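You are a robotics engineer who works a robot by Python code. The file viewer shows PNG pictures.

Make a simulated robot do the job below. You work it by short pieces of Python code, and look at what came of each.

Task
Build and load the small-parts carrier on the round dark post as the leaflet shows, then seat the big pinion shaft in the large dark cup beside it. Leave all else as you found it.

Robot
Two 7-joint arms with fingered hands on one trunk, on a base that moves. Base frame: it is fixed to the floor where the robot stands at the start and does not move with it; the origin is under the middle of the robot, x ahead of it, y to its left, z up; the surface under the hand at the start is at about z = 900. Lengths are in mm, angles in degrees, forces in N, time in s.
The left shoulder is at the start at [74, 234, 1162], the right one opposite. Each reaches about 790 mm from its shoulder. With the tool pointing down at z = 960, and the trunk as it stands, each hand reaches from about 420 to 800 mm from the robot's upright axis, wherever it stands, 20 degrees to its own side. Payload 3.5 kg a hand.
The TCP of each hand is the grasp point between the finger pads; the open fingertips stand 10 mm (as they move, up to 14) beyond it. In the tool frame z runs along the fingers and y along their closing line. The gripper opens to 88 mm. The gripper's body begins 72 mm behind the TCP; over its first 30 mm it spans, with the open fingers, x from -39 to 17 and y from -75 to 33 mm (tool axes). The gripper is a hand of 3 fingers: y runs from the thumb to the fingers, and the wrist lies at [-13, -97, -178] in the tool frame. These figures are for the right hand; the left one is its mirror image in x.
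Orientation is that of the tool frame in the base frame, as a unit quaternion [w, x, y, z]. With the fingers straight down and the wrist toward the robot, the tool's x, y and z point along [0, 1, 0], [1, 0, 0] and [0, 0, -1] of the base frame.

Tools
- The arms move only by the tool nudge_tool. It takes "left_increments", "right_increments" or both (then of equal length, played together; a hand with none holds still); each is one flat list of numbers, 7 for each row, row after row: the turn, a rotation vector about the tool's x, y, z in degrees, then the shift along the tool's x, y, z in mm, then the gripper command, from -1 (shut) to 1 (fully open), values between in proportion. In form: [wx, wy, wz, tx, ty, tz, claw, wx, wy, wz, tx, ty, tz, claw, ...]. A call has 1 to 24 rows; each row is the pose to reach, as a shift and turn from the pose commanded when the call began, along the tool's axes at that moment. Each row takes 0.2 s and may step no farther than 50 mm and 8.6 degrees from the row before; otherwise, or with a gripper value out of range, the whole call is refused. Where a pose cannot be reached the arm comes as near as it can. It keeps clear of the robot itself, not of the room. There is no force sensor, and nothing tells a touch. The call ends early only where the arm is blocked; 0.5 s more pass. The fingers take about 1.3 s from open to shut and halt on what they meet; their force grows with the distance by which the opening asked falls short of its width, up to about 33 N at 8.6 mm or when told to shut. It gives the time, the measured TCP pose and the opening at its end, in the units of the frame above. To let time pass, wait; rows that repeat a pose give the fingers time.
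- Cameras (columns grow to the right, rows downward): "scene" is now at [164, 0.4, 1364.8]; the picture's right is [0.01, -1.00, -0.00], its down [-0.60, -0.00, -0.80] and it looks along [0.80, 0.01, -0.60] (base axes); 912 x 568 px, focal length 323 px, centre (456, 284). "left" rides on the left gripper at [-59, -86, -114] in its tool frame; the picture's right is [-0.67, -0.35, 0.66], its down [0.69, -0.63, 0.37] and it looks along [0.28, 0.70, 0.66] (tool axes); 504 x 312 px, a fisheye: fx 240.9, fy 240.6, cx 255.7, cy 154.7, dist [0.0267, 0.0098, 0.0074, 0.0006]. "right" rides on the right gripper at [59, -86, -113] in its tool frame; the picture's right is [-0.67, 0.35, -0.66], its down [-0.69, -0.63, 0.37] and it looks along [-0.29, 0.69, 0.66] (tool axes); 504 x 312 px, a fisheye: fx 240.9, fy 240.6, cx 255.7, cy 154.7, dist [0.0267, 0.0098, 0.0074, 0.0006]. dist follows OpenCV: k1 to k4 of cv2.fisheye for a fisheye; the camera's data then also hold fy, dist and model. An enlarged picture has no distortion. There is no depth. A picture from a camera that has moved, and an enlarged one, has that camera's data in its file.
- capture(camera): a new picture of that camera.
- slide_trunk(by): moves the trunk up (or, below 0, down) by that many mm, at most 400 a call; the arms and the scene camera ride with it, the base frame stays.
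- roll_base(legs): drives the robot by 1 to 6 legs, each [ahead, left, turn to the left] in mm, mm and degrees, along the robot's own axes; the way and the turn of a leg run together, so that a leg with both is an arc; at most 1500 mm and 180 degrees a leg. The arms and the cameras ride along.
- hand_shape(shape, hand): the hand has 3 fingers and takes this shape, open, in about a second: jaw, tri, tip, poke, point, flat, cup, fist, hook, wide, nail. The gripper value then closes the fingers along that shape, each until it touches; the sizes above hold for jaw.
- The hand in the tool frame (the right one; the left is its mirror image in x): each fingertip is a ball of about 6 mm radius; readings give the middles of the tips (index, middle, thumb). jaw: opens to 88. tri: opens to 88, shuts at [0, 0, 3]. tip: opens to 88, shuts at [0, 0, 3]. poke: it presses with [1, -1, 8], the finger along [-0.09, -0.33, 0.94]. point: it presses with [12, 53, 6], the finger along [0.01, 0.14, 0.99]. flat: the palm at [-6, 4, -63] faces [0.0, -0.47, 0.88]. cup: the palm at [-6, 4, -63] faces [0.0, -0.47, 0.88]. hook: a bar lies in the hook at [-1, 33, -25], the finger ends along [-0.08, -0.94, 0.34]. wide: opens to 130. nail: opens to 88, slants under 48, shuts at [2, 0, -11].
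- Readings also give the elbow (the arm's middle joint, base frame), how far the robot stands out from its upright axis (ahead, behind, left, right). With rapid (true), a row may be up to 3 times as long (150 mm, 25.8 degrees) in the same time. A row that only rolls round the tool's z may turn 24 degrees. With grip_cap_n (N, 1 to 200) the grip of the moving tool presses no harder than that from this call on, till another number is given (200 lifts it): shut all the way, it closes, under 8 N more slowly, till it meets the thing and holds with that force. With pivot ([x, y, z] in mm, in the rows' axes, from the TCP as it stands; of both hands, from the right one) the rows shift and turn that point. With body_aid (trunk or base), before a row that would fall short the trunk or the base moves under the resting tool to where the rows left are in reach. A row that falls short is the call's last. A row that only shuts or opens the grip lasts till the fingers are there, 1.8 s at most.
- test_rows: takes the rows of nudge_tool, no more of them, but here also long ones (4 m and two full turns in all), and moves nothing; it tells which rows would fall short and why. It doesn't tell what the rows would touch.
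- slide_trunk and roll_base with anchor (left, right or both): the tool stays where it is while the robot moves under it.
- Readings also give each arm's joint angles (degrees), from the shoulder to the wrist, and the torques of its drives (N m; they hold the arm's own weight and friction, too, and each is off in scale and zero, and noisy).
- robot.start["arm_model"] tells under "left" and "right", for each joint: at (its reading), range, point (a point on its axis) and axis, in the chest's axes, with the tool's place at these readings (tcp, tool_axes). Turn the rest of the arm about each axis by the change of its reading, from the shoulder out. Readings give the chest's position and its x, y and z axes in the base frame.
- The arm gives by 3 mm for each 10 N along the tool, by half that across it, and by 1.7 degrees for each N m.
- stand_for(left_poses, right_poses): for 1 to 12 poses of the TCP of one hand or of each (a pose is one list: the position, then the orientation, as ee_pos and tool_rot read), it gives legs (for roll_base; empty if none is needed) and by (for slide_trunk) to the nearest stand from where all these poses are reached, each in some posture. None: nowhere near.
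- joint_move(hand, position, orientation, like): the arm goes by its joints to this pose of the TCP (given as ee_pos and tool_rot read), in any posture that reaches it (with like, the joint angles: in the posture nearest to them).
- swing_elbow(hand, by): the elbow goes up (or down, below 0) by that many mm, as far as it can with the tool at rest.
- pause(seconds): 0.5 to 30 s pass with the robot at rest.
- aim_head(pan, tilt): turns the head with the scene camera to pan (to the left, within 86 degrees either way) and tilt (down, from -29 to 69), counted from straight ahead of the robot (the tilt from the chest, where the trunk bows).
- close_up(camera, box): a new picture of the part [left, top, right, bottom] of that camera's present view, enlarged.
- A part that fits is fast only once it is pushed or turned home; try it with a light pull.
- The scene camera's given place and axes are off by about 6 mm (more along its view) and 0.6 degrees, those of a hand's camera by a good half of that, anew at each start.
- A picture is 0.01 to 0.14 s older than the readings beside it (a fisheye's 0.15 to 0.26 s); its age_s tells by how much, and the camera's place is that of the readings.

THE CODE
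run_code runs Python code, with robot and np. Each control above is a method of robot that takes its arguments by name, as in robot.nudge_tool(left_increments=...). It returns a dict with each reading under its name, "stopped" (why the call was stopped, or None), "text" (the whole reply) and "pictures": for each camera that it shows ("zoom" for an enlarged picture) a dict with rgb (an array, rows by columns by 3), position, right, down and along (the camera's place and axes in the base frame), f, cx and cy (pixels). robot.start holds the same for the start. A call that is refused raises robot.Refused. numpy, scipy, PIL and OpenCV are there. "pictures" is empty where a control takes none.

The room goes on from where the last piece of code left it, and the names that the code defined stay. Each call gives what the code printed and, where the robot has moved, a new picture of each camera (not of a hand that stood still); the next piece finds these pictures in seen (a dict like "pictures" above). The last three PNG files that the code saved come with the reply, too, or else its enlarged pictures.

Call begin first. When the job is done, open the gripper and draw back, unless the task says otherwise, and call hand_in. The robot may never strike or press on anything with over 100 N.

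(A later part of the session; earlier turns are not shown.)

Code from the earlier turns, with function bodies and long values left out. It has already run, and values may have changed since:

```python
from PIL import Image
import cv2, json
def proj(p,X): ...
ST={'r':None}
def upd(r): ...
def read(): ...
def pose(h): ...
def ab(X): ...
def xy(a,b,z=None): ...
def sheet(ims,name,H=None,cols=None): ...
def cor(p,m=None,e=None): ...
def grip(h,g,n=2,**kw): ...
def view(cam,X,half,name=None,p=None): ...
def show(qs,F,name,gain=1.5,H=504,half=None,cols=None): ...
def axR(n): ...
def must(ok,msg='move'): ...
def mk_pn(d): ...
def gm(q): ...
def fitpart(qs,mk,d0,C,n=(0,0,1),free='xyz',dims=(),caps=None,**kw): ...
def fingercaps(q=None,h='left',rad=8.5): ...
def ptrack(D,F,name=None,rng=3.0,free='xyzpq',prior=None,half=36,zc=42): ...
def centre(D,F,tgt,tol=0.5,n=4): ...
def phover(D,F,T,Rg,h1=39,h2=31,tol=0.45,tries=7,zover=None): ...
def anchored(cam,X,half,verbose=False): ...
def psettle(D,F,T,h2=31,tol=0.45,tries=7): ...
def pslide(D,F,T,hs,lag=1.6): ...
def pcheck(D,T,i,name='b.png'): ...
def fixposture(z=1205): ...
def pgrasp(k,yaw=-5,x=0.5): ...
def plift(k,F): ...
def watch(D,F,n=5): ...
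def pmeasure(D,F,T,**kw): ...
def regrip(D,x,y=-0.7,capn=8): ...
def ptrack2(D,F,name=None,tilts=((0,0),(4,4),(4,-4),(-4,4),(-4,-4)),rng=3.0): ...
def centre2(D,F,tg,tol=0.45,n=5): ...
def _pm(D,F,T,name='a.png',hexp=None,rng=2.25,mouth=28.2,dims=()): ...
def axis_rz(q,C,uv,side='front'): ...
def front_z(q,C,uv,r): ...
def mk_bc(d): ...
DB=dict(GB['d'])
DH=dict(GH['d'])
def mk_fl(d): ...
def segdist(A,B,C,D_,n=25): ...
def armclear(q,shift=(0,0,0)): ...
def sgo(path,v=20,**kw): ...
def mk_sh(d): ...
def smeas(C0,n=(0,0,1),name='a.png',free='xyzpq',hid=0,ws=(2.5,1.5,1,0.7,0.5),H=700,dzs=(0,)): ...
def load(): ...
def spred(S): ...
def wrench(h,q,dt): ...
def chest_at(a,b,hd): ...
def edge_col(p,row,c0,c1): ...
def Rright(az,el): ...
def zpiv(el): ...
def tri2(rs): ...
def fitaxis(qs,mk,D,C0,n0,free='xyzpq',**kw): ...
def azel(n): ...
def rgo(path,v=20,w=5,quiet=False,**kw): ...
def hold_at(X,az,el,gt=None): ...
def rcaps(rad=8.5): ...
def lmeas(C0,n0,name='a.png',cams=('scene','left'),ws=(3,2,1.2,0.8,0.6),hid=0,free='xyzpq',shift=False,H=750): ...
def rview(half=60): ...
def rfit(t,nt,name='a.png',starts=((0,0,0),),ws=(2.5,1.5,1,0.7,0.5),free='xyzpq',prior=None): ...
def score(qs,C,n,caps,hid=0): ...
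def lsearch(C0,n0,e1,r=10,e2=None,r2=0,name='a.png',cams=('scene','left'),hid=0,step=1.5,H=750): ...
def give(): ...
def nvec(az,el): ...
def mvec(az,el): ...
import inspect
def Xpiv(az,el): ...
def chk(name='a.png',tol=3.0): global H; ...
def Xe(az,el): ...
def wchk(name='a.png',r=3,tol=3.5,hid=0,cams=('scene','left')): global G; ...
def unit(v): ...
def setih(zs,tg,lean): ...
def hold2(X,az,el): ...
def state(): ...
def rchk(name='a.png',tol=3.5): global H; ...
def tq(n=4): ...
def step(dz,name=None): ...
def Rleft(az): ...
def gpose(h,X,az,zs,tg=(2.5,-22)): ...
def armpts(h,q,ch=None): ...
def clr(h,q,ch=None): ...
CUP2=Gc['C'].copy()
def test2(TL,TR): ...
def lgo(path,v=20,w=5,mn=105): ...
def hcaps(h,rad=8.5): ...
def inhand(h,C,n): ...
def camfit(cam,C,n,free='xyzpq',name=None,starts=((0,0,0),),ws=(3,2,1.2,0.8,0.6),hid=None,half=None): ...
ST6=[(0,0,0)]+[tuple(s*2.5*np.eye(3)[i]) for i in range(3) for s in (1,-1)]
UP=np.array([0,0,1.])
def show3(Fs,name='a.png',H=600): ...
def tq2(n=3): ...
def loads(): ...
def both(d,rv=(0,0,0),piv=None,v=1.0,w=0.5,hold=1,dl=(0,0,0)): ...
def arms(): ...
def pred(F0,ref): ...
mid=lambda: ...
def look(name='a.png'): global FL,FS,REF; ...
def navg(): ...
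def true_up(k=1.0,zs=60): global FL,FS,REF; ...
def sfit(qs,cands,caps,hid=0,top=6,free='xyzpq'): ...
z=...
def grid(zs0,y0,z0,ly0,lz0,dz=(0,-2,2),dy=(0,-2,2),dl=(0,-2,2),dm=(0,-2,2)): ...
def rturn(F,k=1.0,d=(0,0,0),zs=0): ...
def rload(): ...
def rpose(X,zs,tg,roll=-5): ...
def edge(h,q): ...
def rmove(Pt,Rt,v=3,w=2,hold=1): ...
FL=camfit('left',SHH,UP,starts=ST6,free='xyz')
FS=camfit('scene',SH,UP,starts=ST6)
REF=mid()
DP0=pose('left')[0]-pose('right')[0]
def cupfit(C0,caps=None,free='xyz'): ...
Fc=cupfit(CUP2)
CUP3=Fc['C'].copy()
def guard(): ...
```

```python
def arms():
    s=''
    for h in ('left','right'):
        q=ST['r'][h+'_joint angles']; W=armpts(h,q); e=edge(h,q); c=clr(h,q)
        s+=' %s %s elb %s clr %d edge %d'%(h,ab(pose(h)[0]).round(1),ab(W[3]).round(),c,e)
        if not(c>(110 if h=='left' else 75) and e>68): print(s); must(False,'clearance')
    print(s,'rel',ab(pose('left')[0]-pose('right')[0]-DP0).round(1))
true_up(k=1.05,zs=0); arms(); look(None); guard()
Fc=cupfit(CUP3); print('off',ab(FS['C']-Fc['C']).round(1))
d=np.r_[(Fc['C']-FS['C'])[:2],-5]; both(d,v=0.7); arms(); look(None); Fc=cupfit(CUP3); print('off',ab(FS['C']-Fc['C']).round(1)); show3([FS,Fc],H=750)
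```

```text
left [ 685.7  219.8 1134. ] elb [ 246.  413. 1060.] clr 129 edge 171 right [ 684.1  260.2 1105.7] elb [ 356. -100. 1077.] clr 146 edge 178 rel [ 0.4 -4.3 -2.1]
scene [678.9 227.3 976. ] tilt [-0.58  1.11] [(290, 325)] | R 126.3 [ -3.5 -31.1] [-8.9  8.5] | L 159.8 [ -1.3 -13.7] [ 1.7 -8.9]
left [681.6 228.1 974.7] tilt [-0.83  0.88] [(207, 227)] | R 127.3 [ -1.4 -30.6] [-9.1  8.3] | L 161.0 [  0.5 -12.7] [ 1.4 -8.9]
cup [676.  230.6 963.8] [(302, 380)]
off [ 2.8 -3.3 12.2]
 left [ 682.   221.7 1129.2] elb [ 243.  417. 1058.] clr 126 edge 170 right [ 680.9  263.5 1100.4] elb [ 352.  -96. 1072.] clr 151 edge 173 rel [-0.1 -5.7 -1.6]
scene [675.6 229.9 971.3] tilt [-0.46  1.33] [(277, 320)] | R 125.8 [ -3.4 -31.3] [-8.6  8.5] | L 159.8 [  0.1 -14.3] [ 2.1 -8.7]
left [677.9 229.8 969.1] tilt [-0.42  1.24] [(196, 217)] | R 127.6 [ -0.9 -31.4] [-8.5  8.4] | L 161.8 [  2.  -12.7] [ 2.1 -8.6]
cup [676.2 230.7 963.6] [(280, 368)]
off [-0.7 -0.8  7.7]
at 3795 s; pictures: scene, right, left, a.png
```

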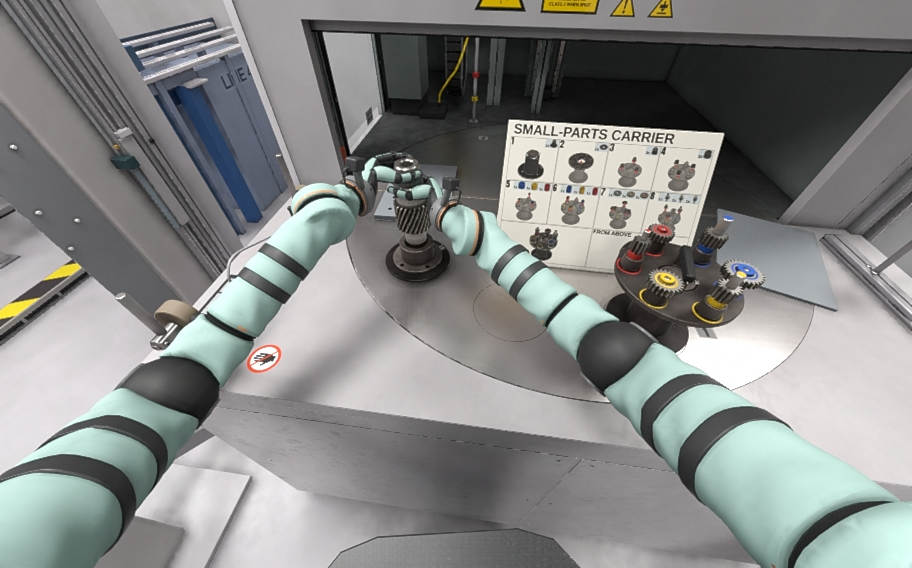

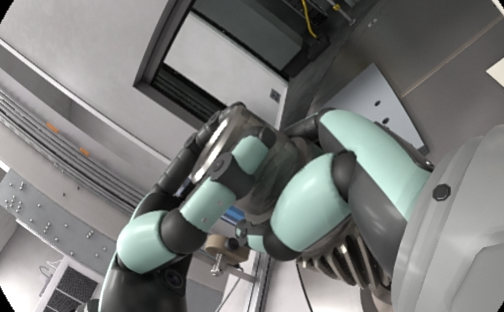

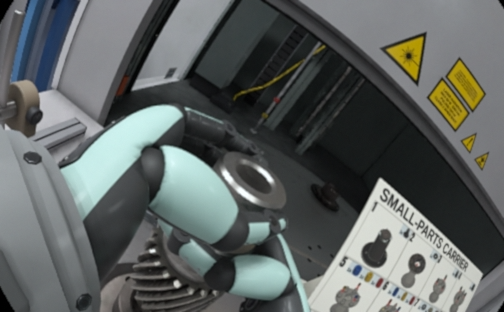

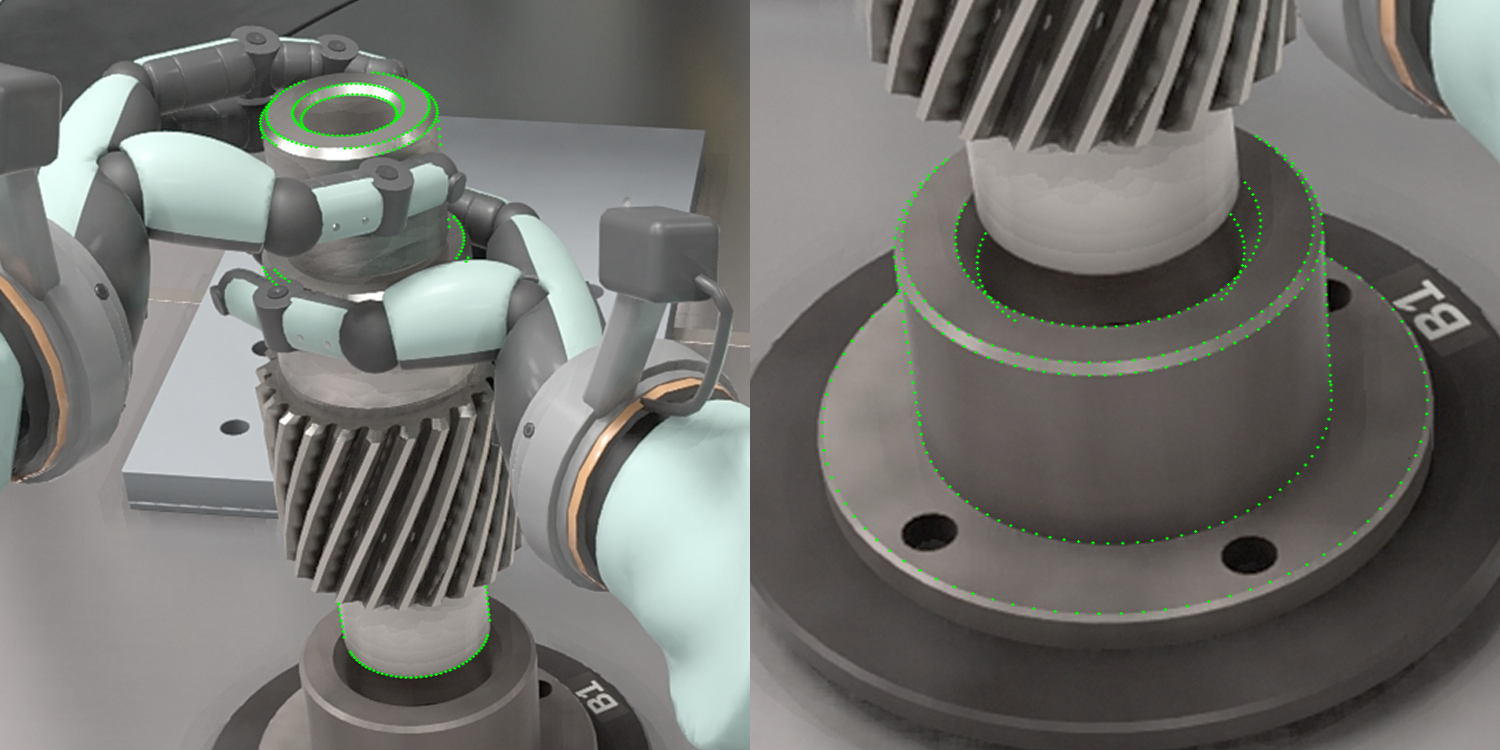

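```python
CUP3=np.r_[Fc['C'][:2],964.0]
def look(name='a.png',hid=0):
    global FS,FL,REF
    a=camfit('scene',*pred(FS,REF),starts=ST6,hid=hid); b=camfit('left',*pred(FL,REF),starts=ST6)
    if name: show3([a,b],name,H=750)
    must(a['inl'][0][0]>0.6*a['inl'][0][1] and b['inl'][0][0]>0.5*b['inl'][0][1],'poor fit'); FS,FL,REF=a,b,mid()
loads(); true_up(k=1.1,zs=0); look(None); d=(CUP3-FS['C'])*[1,1,0]; print(ab(d).round(1))
both(d*0.8+[0,0,-6],v=0.6); look(None); d=(CUP3-FS['C'])*[1,1,0]; print(ab(d).round(1)); must(np.linalg.norm(d)<2.5,'off')
both(d*0.6+[0,0,-10],v=0.6); arms(); loads(); look(None,hid=99)
z=view('scene',CUP3+[0,0,10],70); show3([FS],'b.png',H=700); sheet([np.array(Image.open('b.png')),z],'a.png',H=700)
```

```text
L [2.  6.9 8.8] 28.5 [[-2.9, 22.4, 2.5], [9.7, 23.4, 3.3], [-1.3, -18.2, 1.2]] 
  R [29.7 10.7 29.7] 29.6 [[3.7, 17.3, 1.5], [-8.8, 11.8, 1.6], [-9.2, -17.8, -2.1]] sum [31.7 17.6 38.5]
scene [674.3 227.4 968.9] tilt [0.5  1.32] [(279, 315)] | R 125.9 [ -3.3 -32.2] [-8.6 10.3] | L 161.6 [ -0.8 -15.4] [  3.5 -10.1]
left [676.7 227.2 967.1] tilt [0.5 1.3] [(195, 212)] | R 127.3 [ -0.9 -32.2] [-8.6 10.3] | L 163.2 [  1.1 -13.9] [  3.5 -10. ]
[ 1.9  3.4 -0. ]
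scene [660.7 226.1 972.1] tilt [0.23 1.4 ] [(145, 380)] | R 117.2 [-17.1 -41. ] [-9.2 10.6] | L 157.2 [-13.3 -22.1] [ 3.3 -9.7]
left [700.3 237.3 973.4] tilt [-10.88  -0.83] [(41, 150)] | R 116.7 [ -0.6 -33.1] [-21.    7.4] | L 159.1 [ -3.3 -21.6] [ -7.7 -14.1]
Traceback (most recent call last):
  File "code285", line 8, in <module>
    both(d*0.8+[0,0,-6],v=0.6); look(None); d=(CUP3-FS['C'])*[1,1,0]; print(ab(d).round(1)); must(np.linalg.norm(d)<2.5,'off')
                                ~~~~^^^^^^
  File "code285", line 6, in look
    must(a['inl'][0][0]>0.6*a['inl'][0][1] and b['inl'][0][0]>0.5*b['inl'][0][1],'poor fit'); FS,FL,REF=a,b,mid()
    ~~~~^^^^^^^^^^^^^^^^^^^^^^^^^^^^^^^^^^^^^^^^^^^^^^^^^^^^^^^^^^^^^^^^^^^^^^^^^^^^^^^^^^^^
  File "code72", line 7, in must
    if not ok: raise Halt(msg)
               ^^^^^^^^^^^^^^^
Halt: poor fit
at 3801 s; pictures: scene, right, left, 4900_zoom.png, 4905_zoom.png, 4907_zoom.png
```

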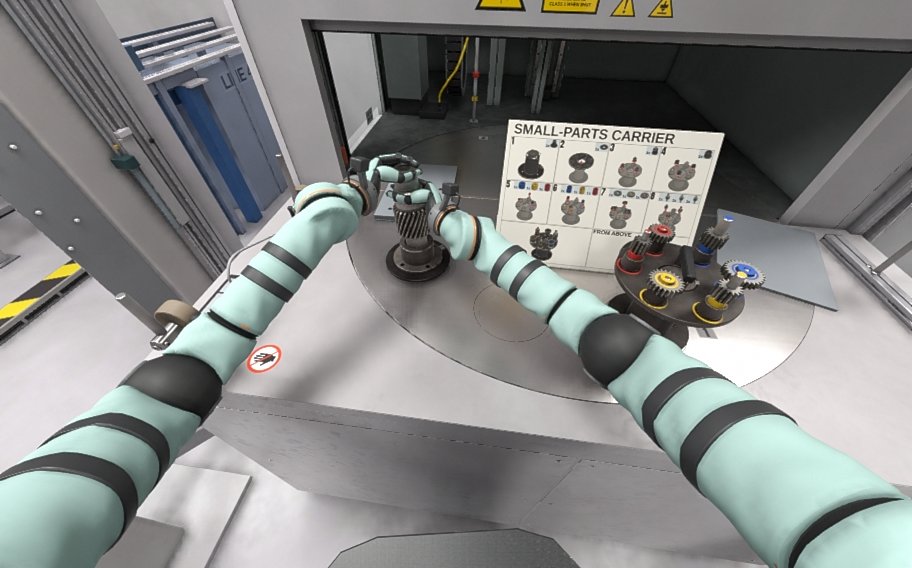

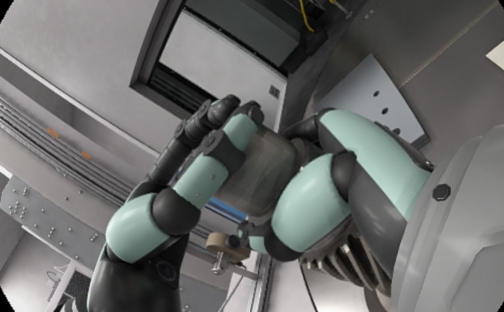

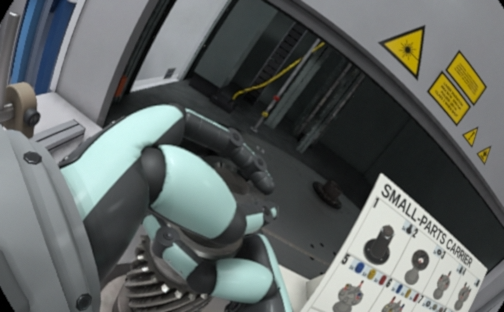

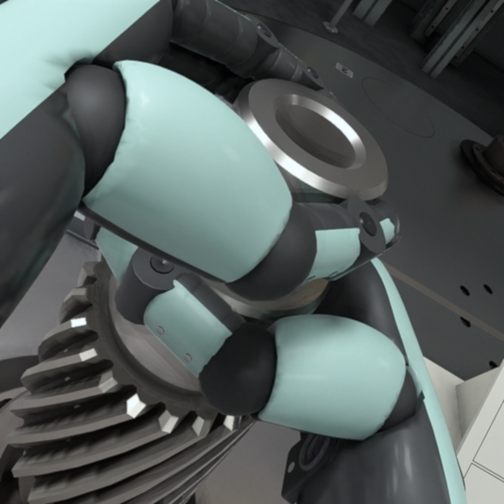

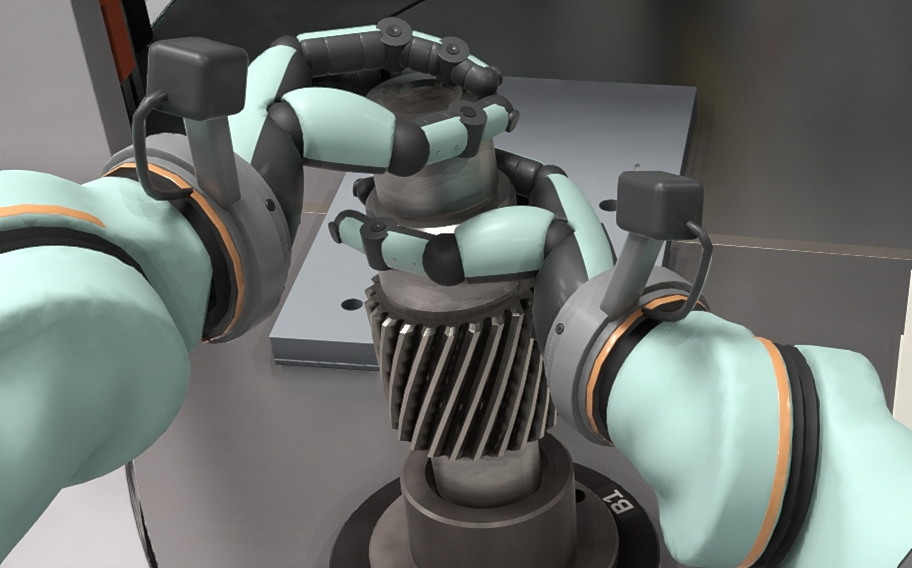

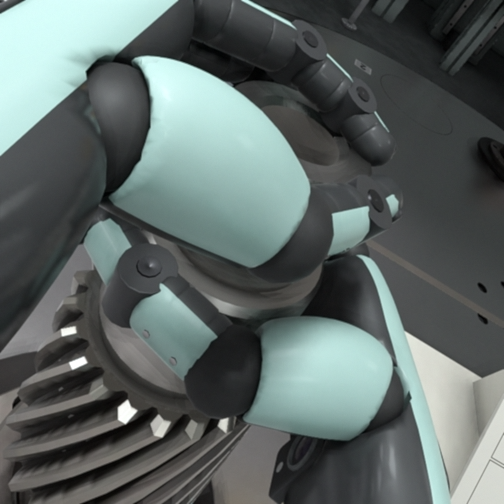

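```python
arms(); loads()
def look2(C0,n0,name='a.png',dzs=(0,-2,2),dts=(0,-1.5,1.5),cams=('scene','right'),hid=99):
    P,R=pose('right'); qs=[]
    for c in cams: qs.append(cor(view('scene',C0+n0*86,115)) if c=='scene' else cor(view(c,C0+n0*140,62)))
    caps=[(a,b,r*0.8) for a,b,r in hcaps('left',7)[:6]+hcaps('right',7)[:6]]
    cands=[(C0+[0,0,dz],unit(n0+xy(np.radians(ta),np.radians(tb),0))) for dz in dzs for ta in dts for tb in dts]
    F=sfit(qs,cands,caps,hid=hid); F['qs']=qs; top=F['C']+F['n']*172.7
    print('   top',ab(top).round(1),'tilt from cup',np.degrees(ab(top-CUP3)[:2]/(top[2]-958)).round(2),'depth %.1f'%(964-F['C'][2]))
    if name: show(qs,F,name,H=750)
    return F
F=look2(np.r_[CUP3[:2],955.],UP,dzs=(0,-2,2,-4,4,6,-6),dts=(0,-1,1,-2,2,-3,3,4,-4,5,6),cams=('scene',),name='b.png')
z=view('scene',CUP3+[0,0,10],55); sheet([np.array(Image.open('b.png')),z],'a.png',H=700)
```

```text
left [ 684.5  218.8 1126.5] elb [ 246.  415. 1060.] clr 127 edge 171 right [ 681.9  268.1 1093. ] elb [ 357.  -96. 1081.] clr 148 edge 182 rel [  1.4 -13.2   3.1]
  L [-3.7 15.7 -2.1] 15.1 [[-5.3, 1.1, -1.0], [9.9, 17.6, 3.2], [-0.8, -6.6, 0.0]] 
  R [24.9 -3.4 42.3] 29.4 [[4.1, 17.3, 0.5], [-9.5, 11.5, 0.1], [-11.2, -17.5, -2.4]] sum [21.2 12.3 40.2]
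[685.6 230.2 957.8] tilt [4.73 6.21] [(74, 179)] | R 129.7 [ 17.9 -23.9] [-4.8 16. ] | L 177.0 [ 28.4 -18. ] [ 10.8 -11.4]
   top [ 699.9  248.9 1128.9] tilt from cup [7.94 6.09] depth 6.2
at 3802 s; pictures: scene, b.png, a.png
```

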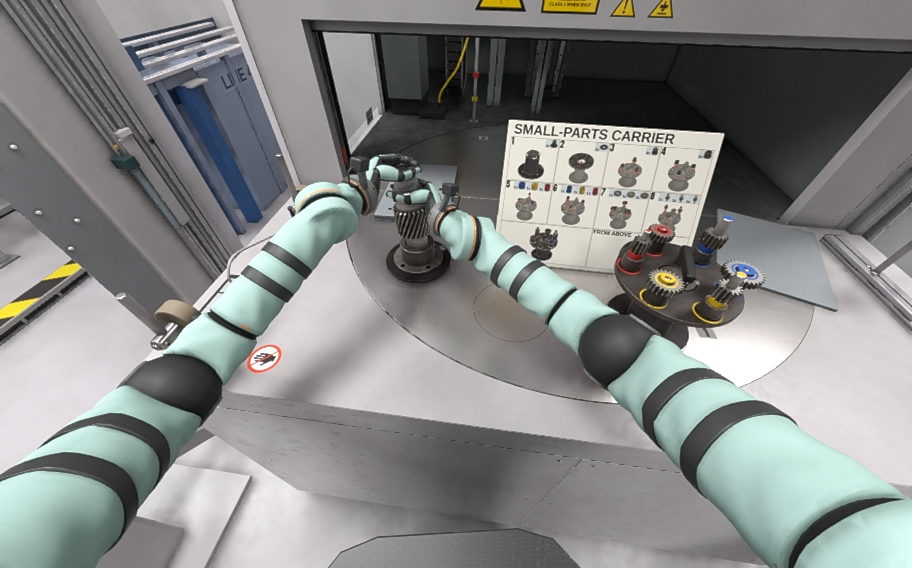

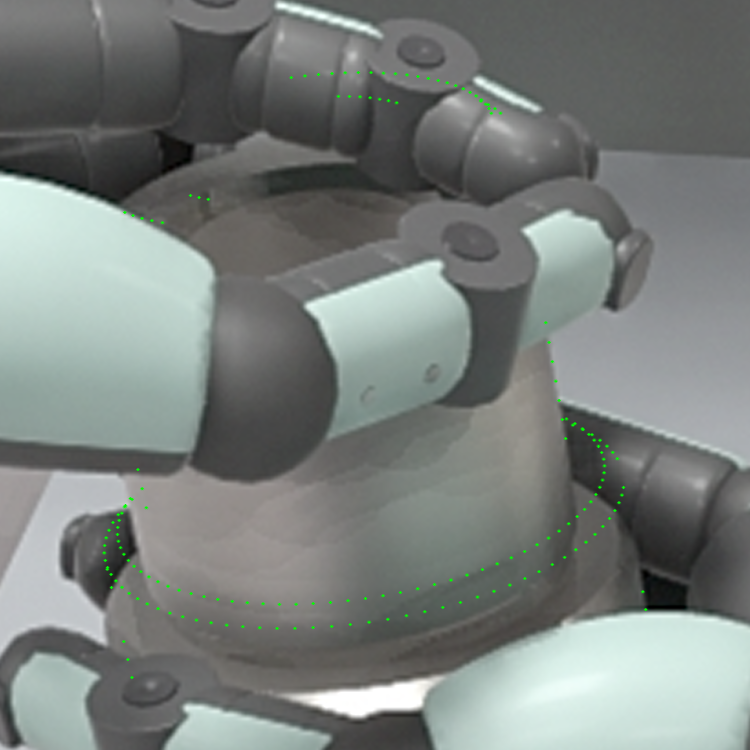

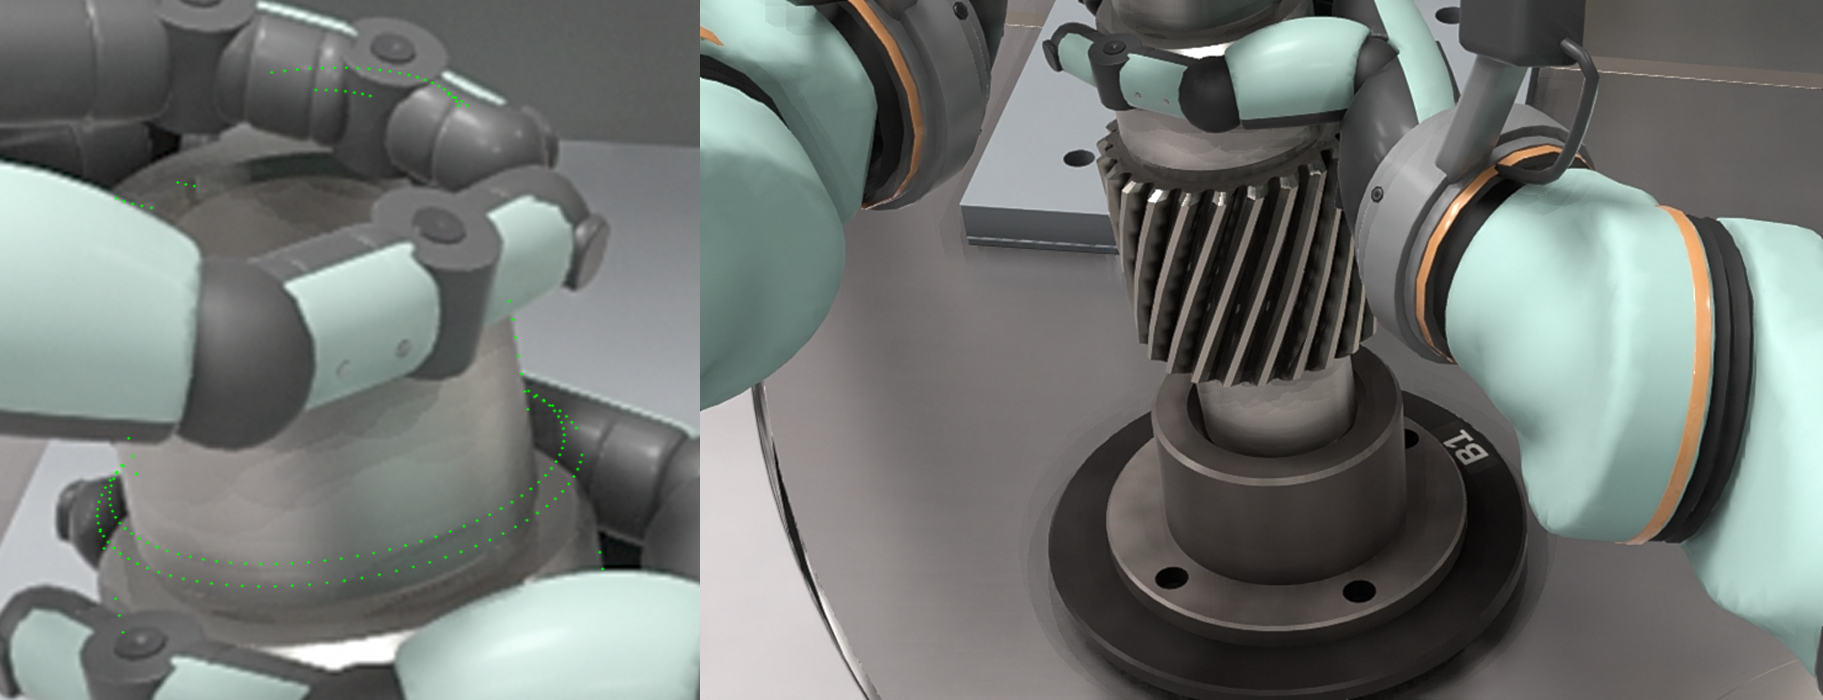

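```python
def mk_in(d):
    m=mk_sh(d); m['sil']=list(m['sil'])+[(22.9,max(3,d['dep']+8),22)] if d['dep']<12 else m['sil']; return m
def look3(dep,ta,tb,name='a.png',cams=('scene','right'),rng=(3,3,3)):
    C0=np.r_[CUP3[:2],964-dep]; n0=unit(xy(np.radians(ta),np.radians(tb),1))
    qs=[cor(view('scene',C0+n0*86,115)) if c=='scene' else cor(view(c,C0+n0*140,62)) for c in cams]
    caps=[(a,b,r*0.85) for a,b,r in hcaps('left',7)[:6]+hcaps('right',7)[:6]]; out=[]
    for j,q in enumerate(qs):
        c=[(C0+[0,0,dz],unit(n0+xy(np.radians(a),np.radians(b),0))) for dz in [0]+list(np.arange(-rng[0],rng[0]+.1,1)) for a in [0]+list(np.arange(-rng[1],rng[1]+.1,.5)) for b in [0]+list(np.arange(-rng[2],rng[2]+.1,.5))]
        sc=sorted([(score([q],C,n,caps,99),i) for i,(C,n) in enumerate(c)],reverse=True)[:5]; Fs=[]
        for s,i in sc:
            try: Fs.append(fitaxis([q],mk_sh,dict(DH,hid=99),*c[i],free='zpq',ws=(1.5,1.0,0.7),caps=caps))
            except Exception as e: pass
        F=max(Fs,key=lambda F:F['inl'][0][0]); F['q']=q; out.append(F)
        print(cams[j],'depth %.1f'%(964-F['C'][2]),'tilt',np.degrees(ab(F['n'])[:2]).round(2),F['inl'],'| R',*inhand('right',F['C'],F['n']),'| L',*inhand('left',F['C'],F['n']))
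    if name: show3(out,name,H=700)
    return out
Fs=look3(5,0.5,3,rng=(4,3,3))
```

```text
scene depth 2.7 tilt [4.23 4.81] [(66, 191)] | R 126.9 [  7.3 -27.7] [-5.2 14.4] | L 172.6 [ 16.5 -20.6] [  9.5 -10.5]
right depth 5.5 tilt [0.82 4.21] [(61, 102)] | R 130.1 [ -0.1 -29.2] [-8.7 13.5] | L 174.9 [  7.2 -24.8] [  6.2 -11.9]
at 3802 s; pictures: a.png
```

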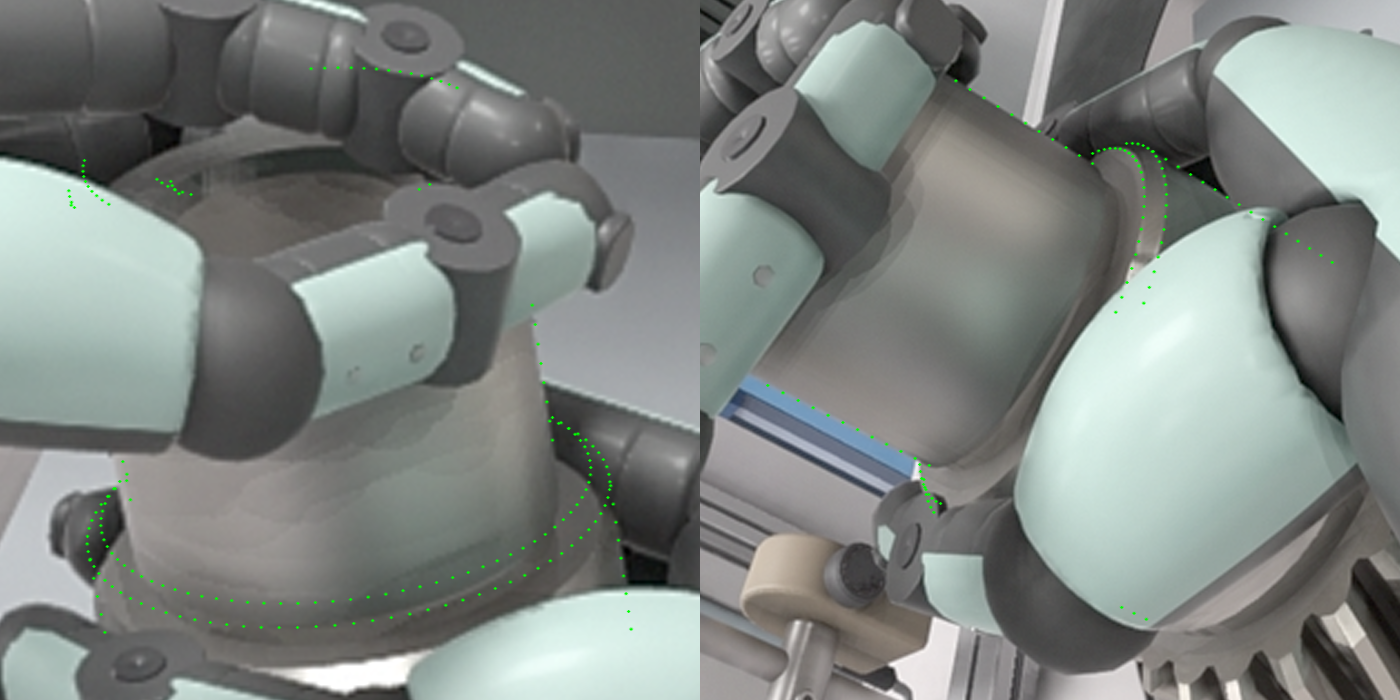

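```python
def stepin(d,dep,ta,tb,name=None):
    both(xy(*d),v=0.5); arms(); loads(); F=look3(dep,ta,tb,name=name,cams=('right',),rng=(4,2,2))[0]; return F
F=stepin((0,-2,-6),11,0.8,3.3)
F=stepin((0,-4,-5),964-F['C'][2]+5,0.8,np.degrees(ab(F['n'])[1])-1.7,name='b.png')
z=view('scene',CUP3+[0,0,50],85); sheet([np.array(Image.open('b.png')),z],'a.png',H=700)
```

```text
left [ 684.6  216.2 1121.6] elb [ 245.  412. 1057.] clr 130 edge 168 right [ 680.6  264.3 1087.4] elb [ 357. -100. 1078.] clr 146 edge 180 rel [  2.8 -11.9   3.8]
  L [-2.7 15.7 -0.2] 14.5 [[-6.9, -2.2, -1.9], [11.2, 17.9, 4.3], [-1.0, -4.8, -1.2]] 
  R [27.7 -4.3 41.9] 29.1 [[3.2, 16.7, 0.6], [-9.5, 11.5, 0.1], [-11.2, -17.5, -2.4]] sum [25.  11.4 41.7]
right depth 8.4 tilt [1.14 3.44] [(61, 125)] | R 127.7 [  0.7 -26.3] [-8.6 12.9] | L 170.3 [  9.3 -23.7] [  5.4 -11.2]
 left [ 684.4  211.8 1117. ] elb [ 244.  407. 1056.] clr 135 edge 167 right [ 680.7  261.3 1083.4] elb [ 356. -102. 1081.] clr 144 edge 183 rel [  2.6 -13.4   3.2]
  L [-5.6 14.6 -0.4] 14.2 [[-4.7, -1.0, -1.4], [9.8, 19.3, 2.8], [-0.4, -3.8, -0.9]] 
  R [36.5 -1.6 35.8] 28.8 [[4.6, 15.9, 0.0], [-9.5, 11.5, 0.1], [-11.2, -17.5, -2.4]] sum [30.9 13.  35.4]
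right depth 9.0 tilt [-0.75 -0.42] [(57, 154)] | R 123.5 [ -2.8 -32.5] [-10.    8.8] | L 166.1 [  1.7 -22.2] [ 1.1 -8.7]
at 3811 s; pictures: scene, right, left, b.png, a.png
```

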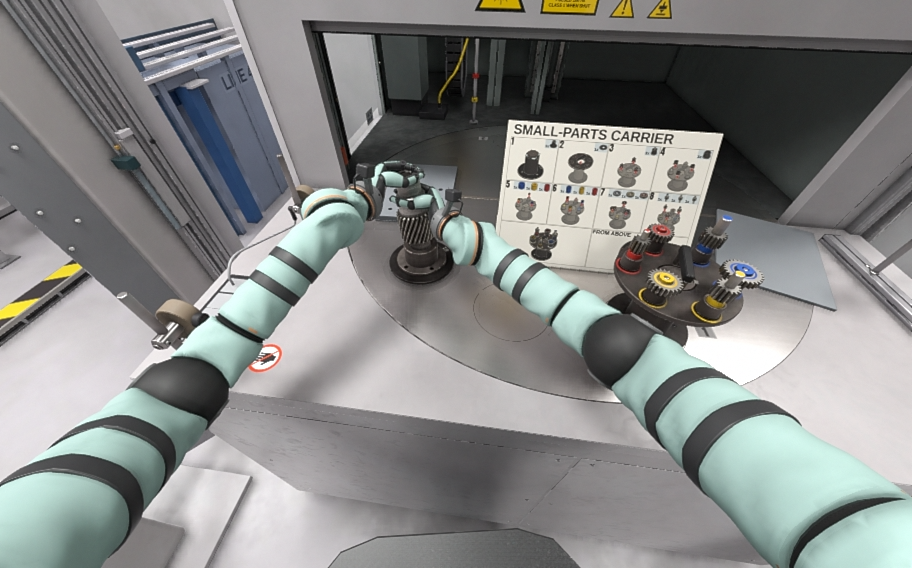

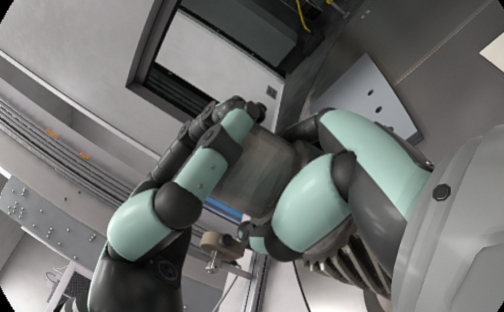

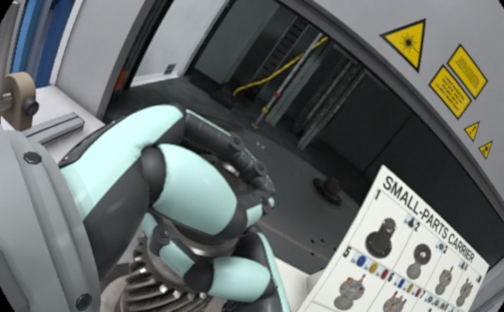

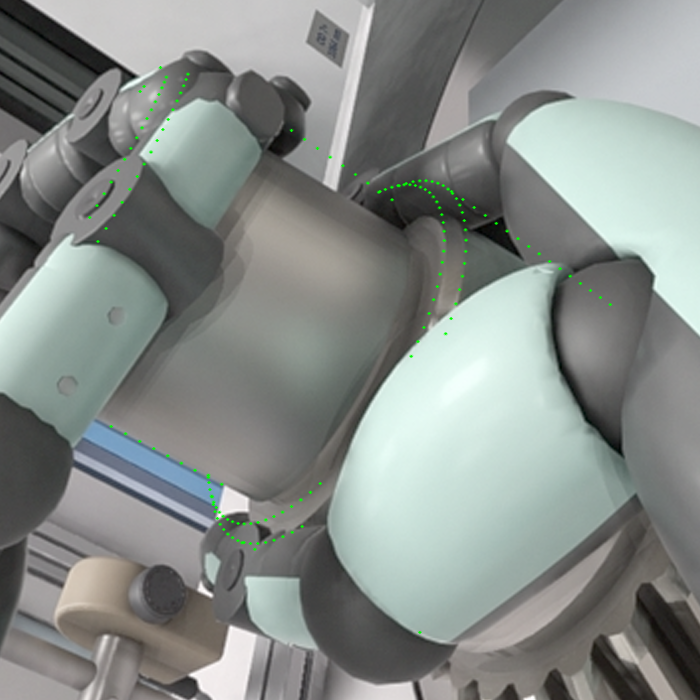

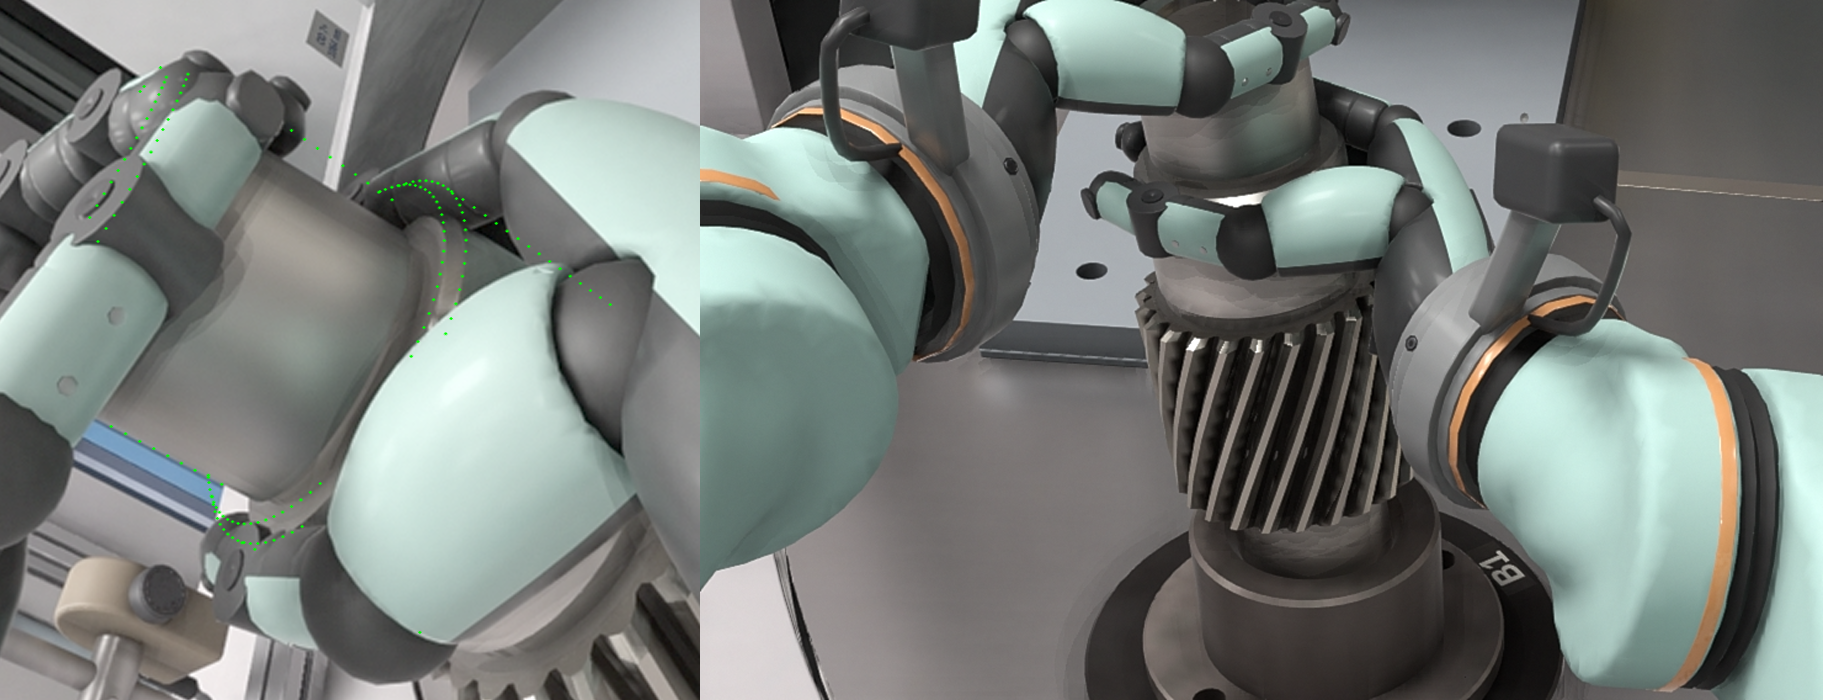

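```python
FS=dict(FS,C=np.r_[CUP3[:2],952.],n=UP)
q=cor(view('scene',CUP3-[0,0,15],85)); cs=hcaps('left')+hcaps('right')+[(FS['C']+UP*15,FS['C']+UP*30,26),(FS['C']+UP*55,FS['C']+UP*90,42)]
out=[fitpart([q],mk_bc,DB,CUP3+xy(da,db,0),free='xy',ws=(3,2,1.2,0.8,0.6),caps=cs) for da in (-6,-3,0,3) for db in (0,-3,-6,-9)]
Fc=max(out,key=lambda F:F['inl'][0][0]); Fc['q']=q; print('cup',ab(Fc['C']).round(1),Fc['inl'],'was',ab(CUP3).round(1)); show3([Fc],'b.png',H=700)
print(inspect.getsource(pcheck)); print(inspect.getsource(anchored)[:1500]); print(ST['r']['robot x, y, heading'],ST['r']['chest position'],ST['r']['chest axes'])
```

```text
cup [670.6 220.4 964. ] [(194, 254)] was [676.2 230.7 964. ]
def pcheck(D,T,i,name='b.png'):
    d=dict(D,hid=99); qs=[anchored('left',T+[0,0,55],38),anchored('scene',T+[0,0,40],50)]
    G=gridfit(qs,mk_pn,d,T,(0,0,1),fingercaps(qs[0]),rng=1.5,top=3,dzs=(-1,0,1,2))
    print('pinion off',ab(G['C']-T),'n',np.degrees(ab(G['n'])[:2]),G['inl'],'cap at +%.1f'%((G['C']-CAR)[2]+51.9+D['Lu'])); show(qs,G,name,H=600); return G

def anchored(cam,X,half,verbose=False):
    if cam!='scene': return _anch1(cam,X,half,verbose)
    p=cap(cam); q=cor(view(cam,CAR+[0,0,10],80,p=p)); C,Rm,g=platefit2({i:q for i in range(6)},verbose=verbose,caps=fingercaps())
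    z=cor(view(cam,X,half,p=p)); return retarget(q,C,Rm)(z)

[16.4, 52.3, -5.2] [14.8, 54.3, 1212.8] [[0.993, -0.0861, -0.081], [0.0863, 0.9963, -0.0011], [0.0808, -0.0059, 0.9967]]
at 3811 s; pictures: b.png
```

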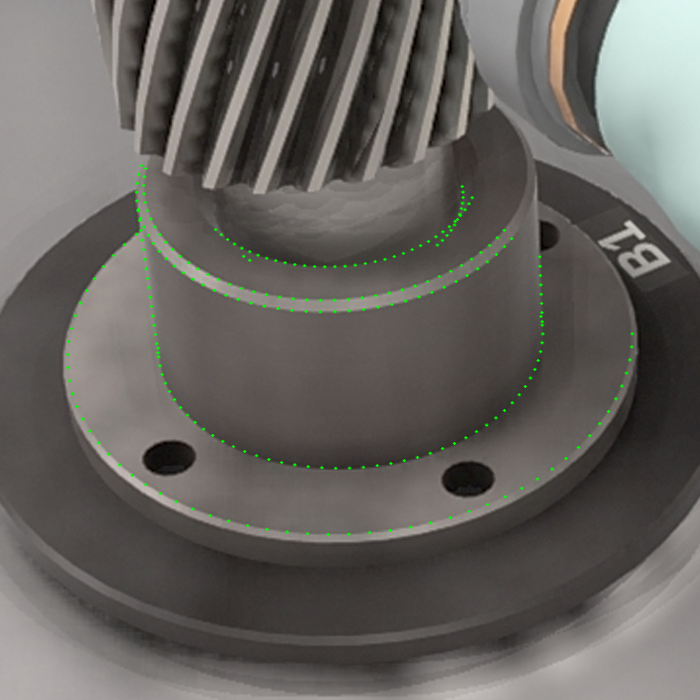

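```python
CUP0=CUP3.copy(); CUP3=Fc['C'].copy()
Fs=look3(14,2.5,5,cams=('right','left','scene'),rng=(4,2.5,2.5))
```

```text
right depth 16.3 tilt [3.32 6.42] [(66, 89)] | R 132.3 [  0.3 -26.8] [-6.5 16.3] | L 175.9 [ 13.1 -27.5] [  8.5 -12.4]
left depth 18.1 tilt [2.92 5.57] [(17, 110)] | R 133.6 [ -0.4 -28.8] [-6.8 15.4] | L 177.1 [ 10.7 -26. ] [  7.6 -11.9]
scene depth 10.8 tilt [4.99 6.62] [(86, 253)] | R 126.5 [  3.6 -26.9] [-4.7 16.7] | L 170.6 [ 16.9 -24.9] [ 10.1 -11.7]
at 3811 s; pictures: none, as the robot has not moved
```

View a.png

```text
The path a.png is not an absolute path, it should start with `/`. Maybe you meant /a.png?
```

```python
show3([Fs[0],Fs[2]],'c.png',H=750)
z=cor(view('scene',CUP3+[0,0,75],125)); im=z['rgb'].copy()
F=Fs[0]
for (C,n,col) in ((F['C']+[0,0,1.5],unit(F['n']+xy(-0.017,0,0)),(0,255,0)),):
    Rm=axR(n)
    for r_,zs in ((22.9,171),(28.5,133),(28.5,99),(36.3,97),(36.3,38),(22.9,25)):
        t=np.linspace(0,2*np.pi,60); X=C+np.c_[r_*np.cos(t),r_*np.sin(t),t*0+zs]@Rm.T
        for p_ in proj(z,X): cv2.circle(im,(int(p_[0]),int(p_[1])),1,col,-1)
sheet([im],'d.png',H=950)
```

```text
at 3811 s; pictures: c.png, d.png
```

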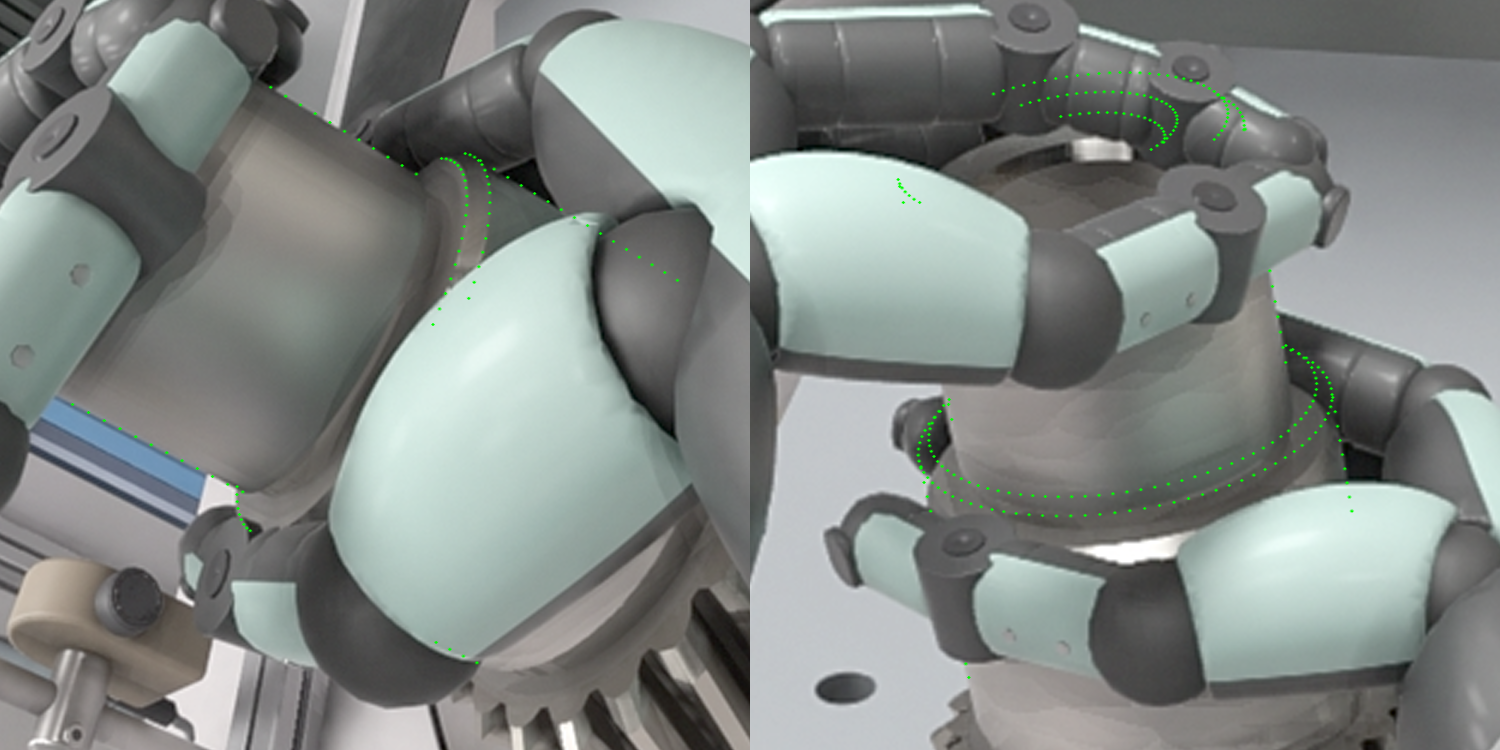

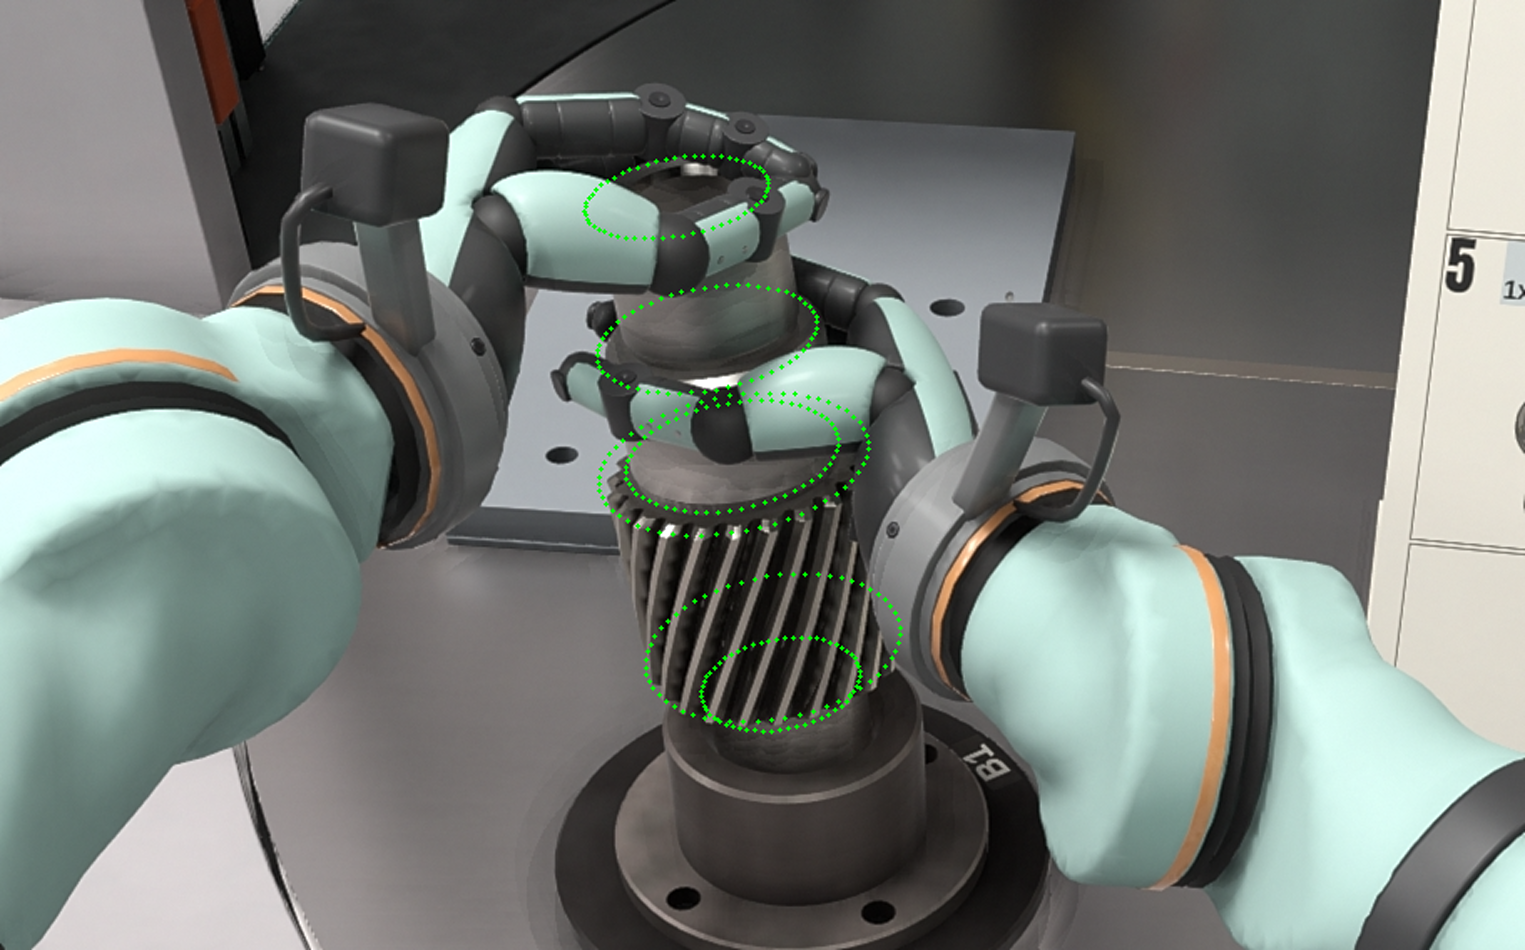

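```python
def cupnow(name=None,da=(-4,0,4),db=(-4,0,4,8)):
    global CUP3,Fc
    q=cor(view('scene',CUP3-[0,0,15],85)); C=np.r_[CUP3[:2],945.]; cs=[(a,b,r*0.8) for a,b,r in hcaps('left')+hcaps('right')]+[(C+UP*22,C+UP*30,26),(C+UP*50,C+UP*90,42)]
    out=[fitpart([q],mk_bc,DB,CUP3+xy(a,b,0),free='xy',ws=(3,2,1.2,0.8,0.6),caps=cs) for a in da for b in db]
    Fc=max(out,key=lambda F:F['inl'][0][0]); Fc['q']=q; CUP3=Fc['C'].copy(); print('cup',ab(CUP3).round(1),Fc['inl'],'from its place',ab(CUP3-CUP0)[:2].round(1))
def overlay(F,name='d.png',corr=True,H=800):
    z=cor(view('scene',CUP3+[0,0,65],115)); im=z['rgb'].copy(); C,n=(F['C']+[0,0,1.5],unit(F['n']+xy(-0.017,-0.005,0))) if corr else (F['C'],F['n']); Rm=axR(n)
    for r_,zs in ((22.9,171),(28.5,133),(28.5,99),(36.3,38)):
        t=np.linspace(0,2*np.pi,60); X=C+np.c_[r_*np.cos(t),r_*np.sin(t),t*0+zs]@Rm.T
        for p_ in proj(z,X): cv2.circle(im,(int(p_[0]),int(p_[1])),1,(0,255,0),-1)
    sheet([im],name,H=H)
both((0,0,-2),v=0.5)
grip('left',-1,5,grip_cap_n=3); read(); arms(); loads(); cupnow()
F=look3(17,2,4,name='c.png',cams=('right',),rng=(5,3,4))[0]; overlay(F)
```

```text
left [ 684.   213.4 1116.9] elb [ 243.  409. 1056.] clr 133 edge 167 right [ 680.   258.9 1082.2] elb [ 360. -108. 1083.] clr 138 edge 185 rel [ 2.8 -9.4  4.3]
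  L [-3.2 11.5 -2.2] 16.8 [[-5.0, 7.7, 1.5], [8.9, 20.2, 4.9], [-2.5, -12.0, 2.1]] 
  R [29.   2.8 38. ] 28.8 [[4.6, 15.9, 0.0], [-8.1, 11.5, 0.9], [-11.2, -17.5, -2.4]] sum [25.8 14.3 35.8]
cup [670.4 220.3 964. ] [(190, 242)] from its place [ -5.8 -10.4]
right depth 16.1 tilt [3.33 4.73] [(69, 101)] | R 130.4 [  0.6 -28.2] [-6.1 14.6] | L 172.4 [  7.6 -20.4] [  7.8 -10.8]
at 3816 s; pictures: scene, c.png, d.png
```

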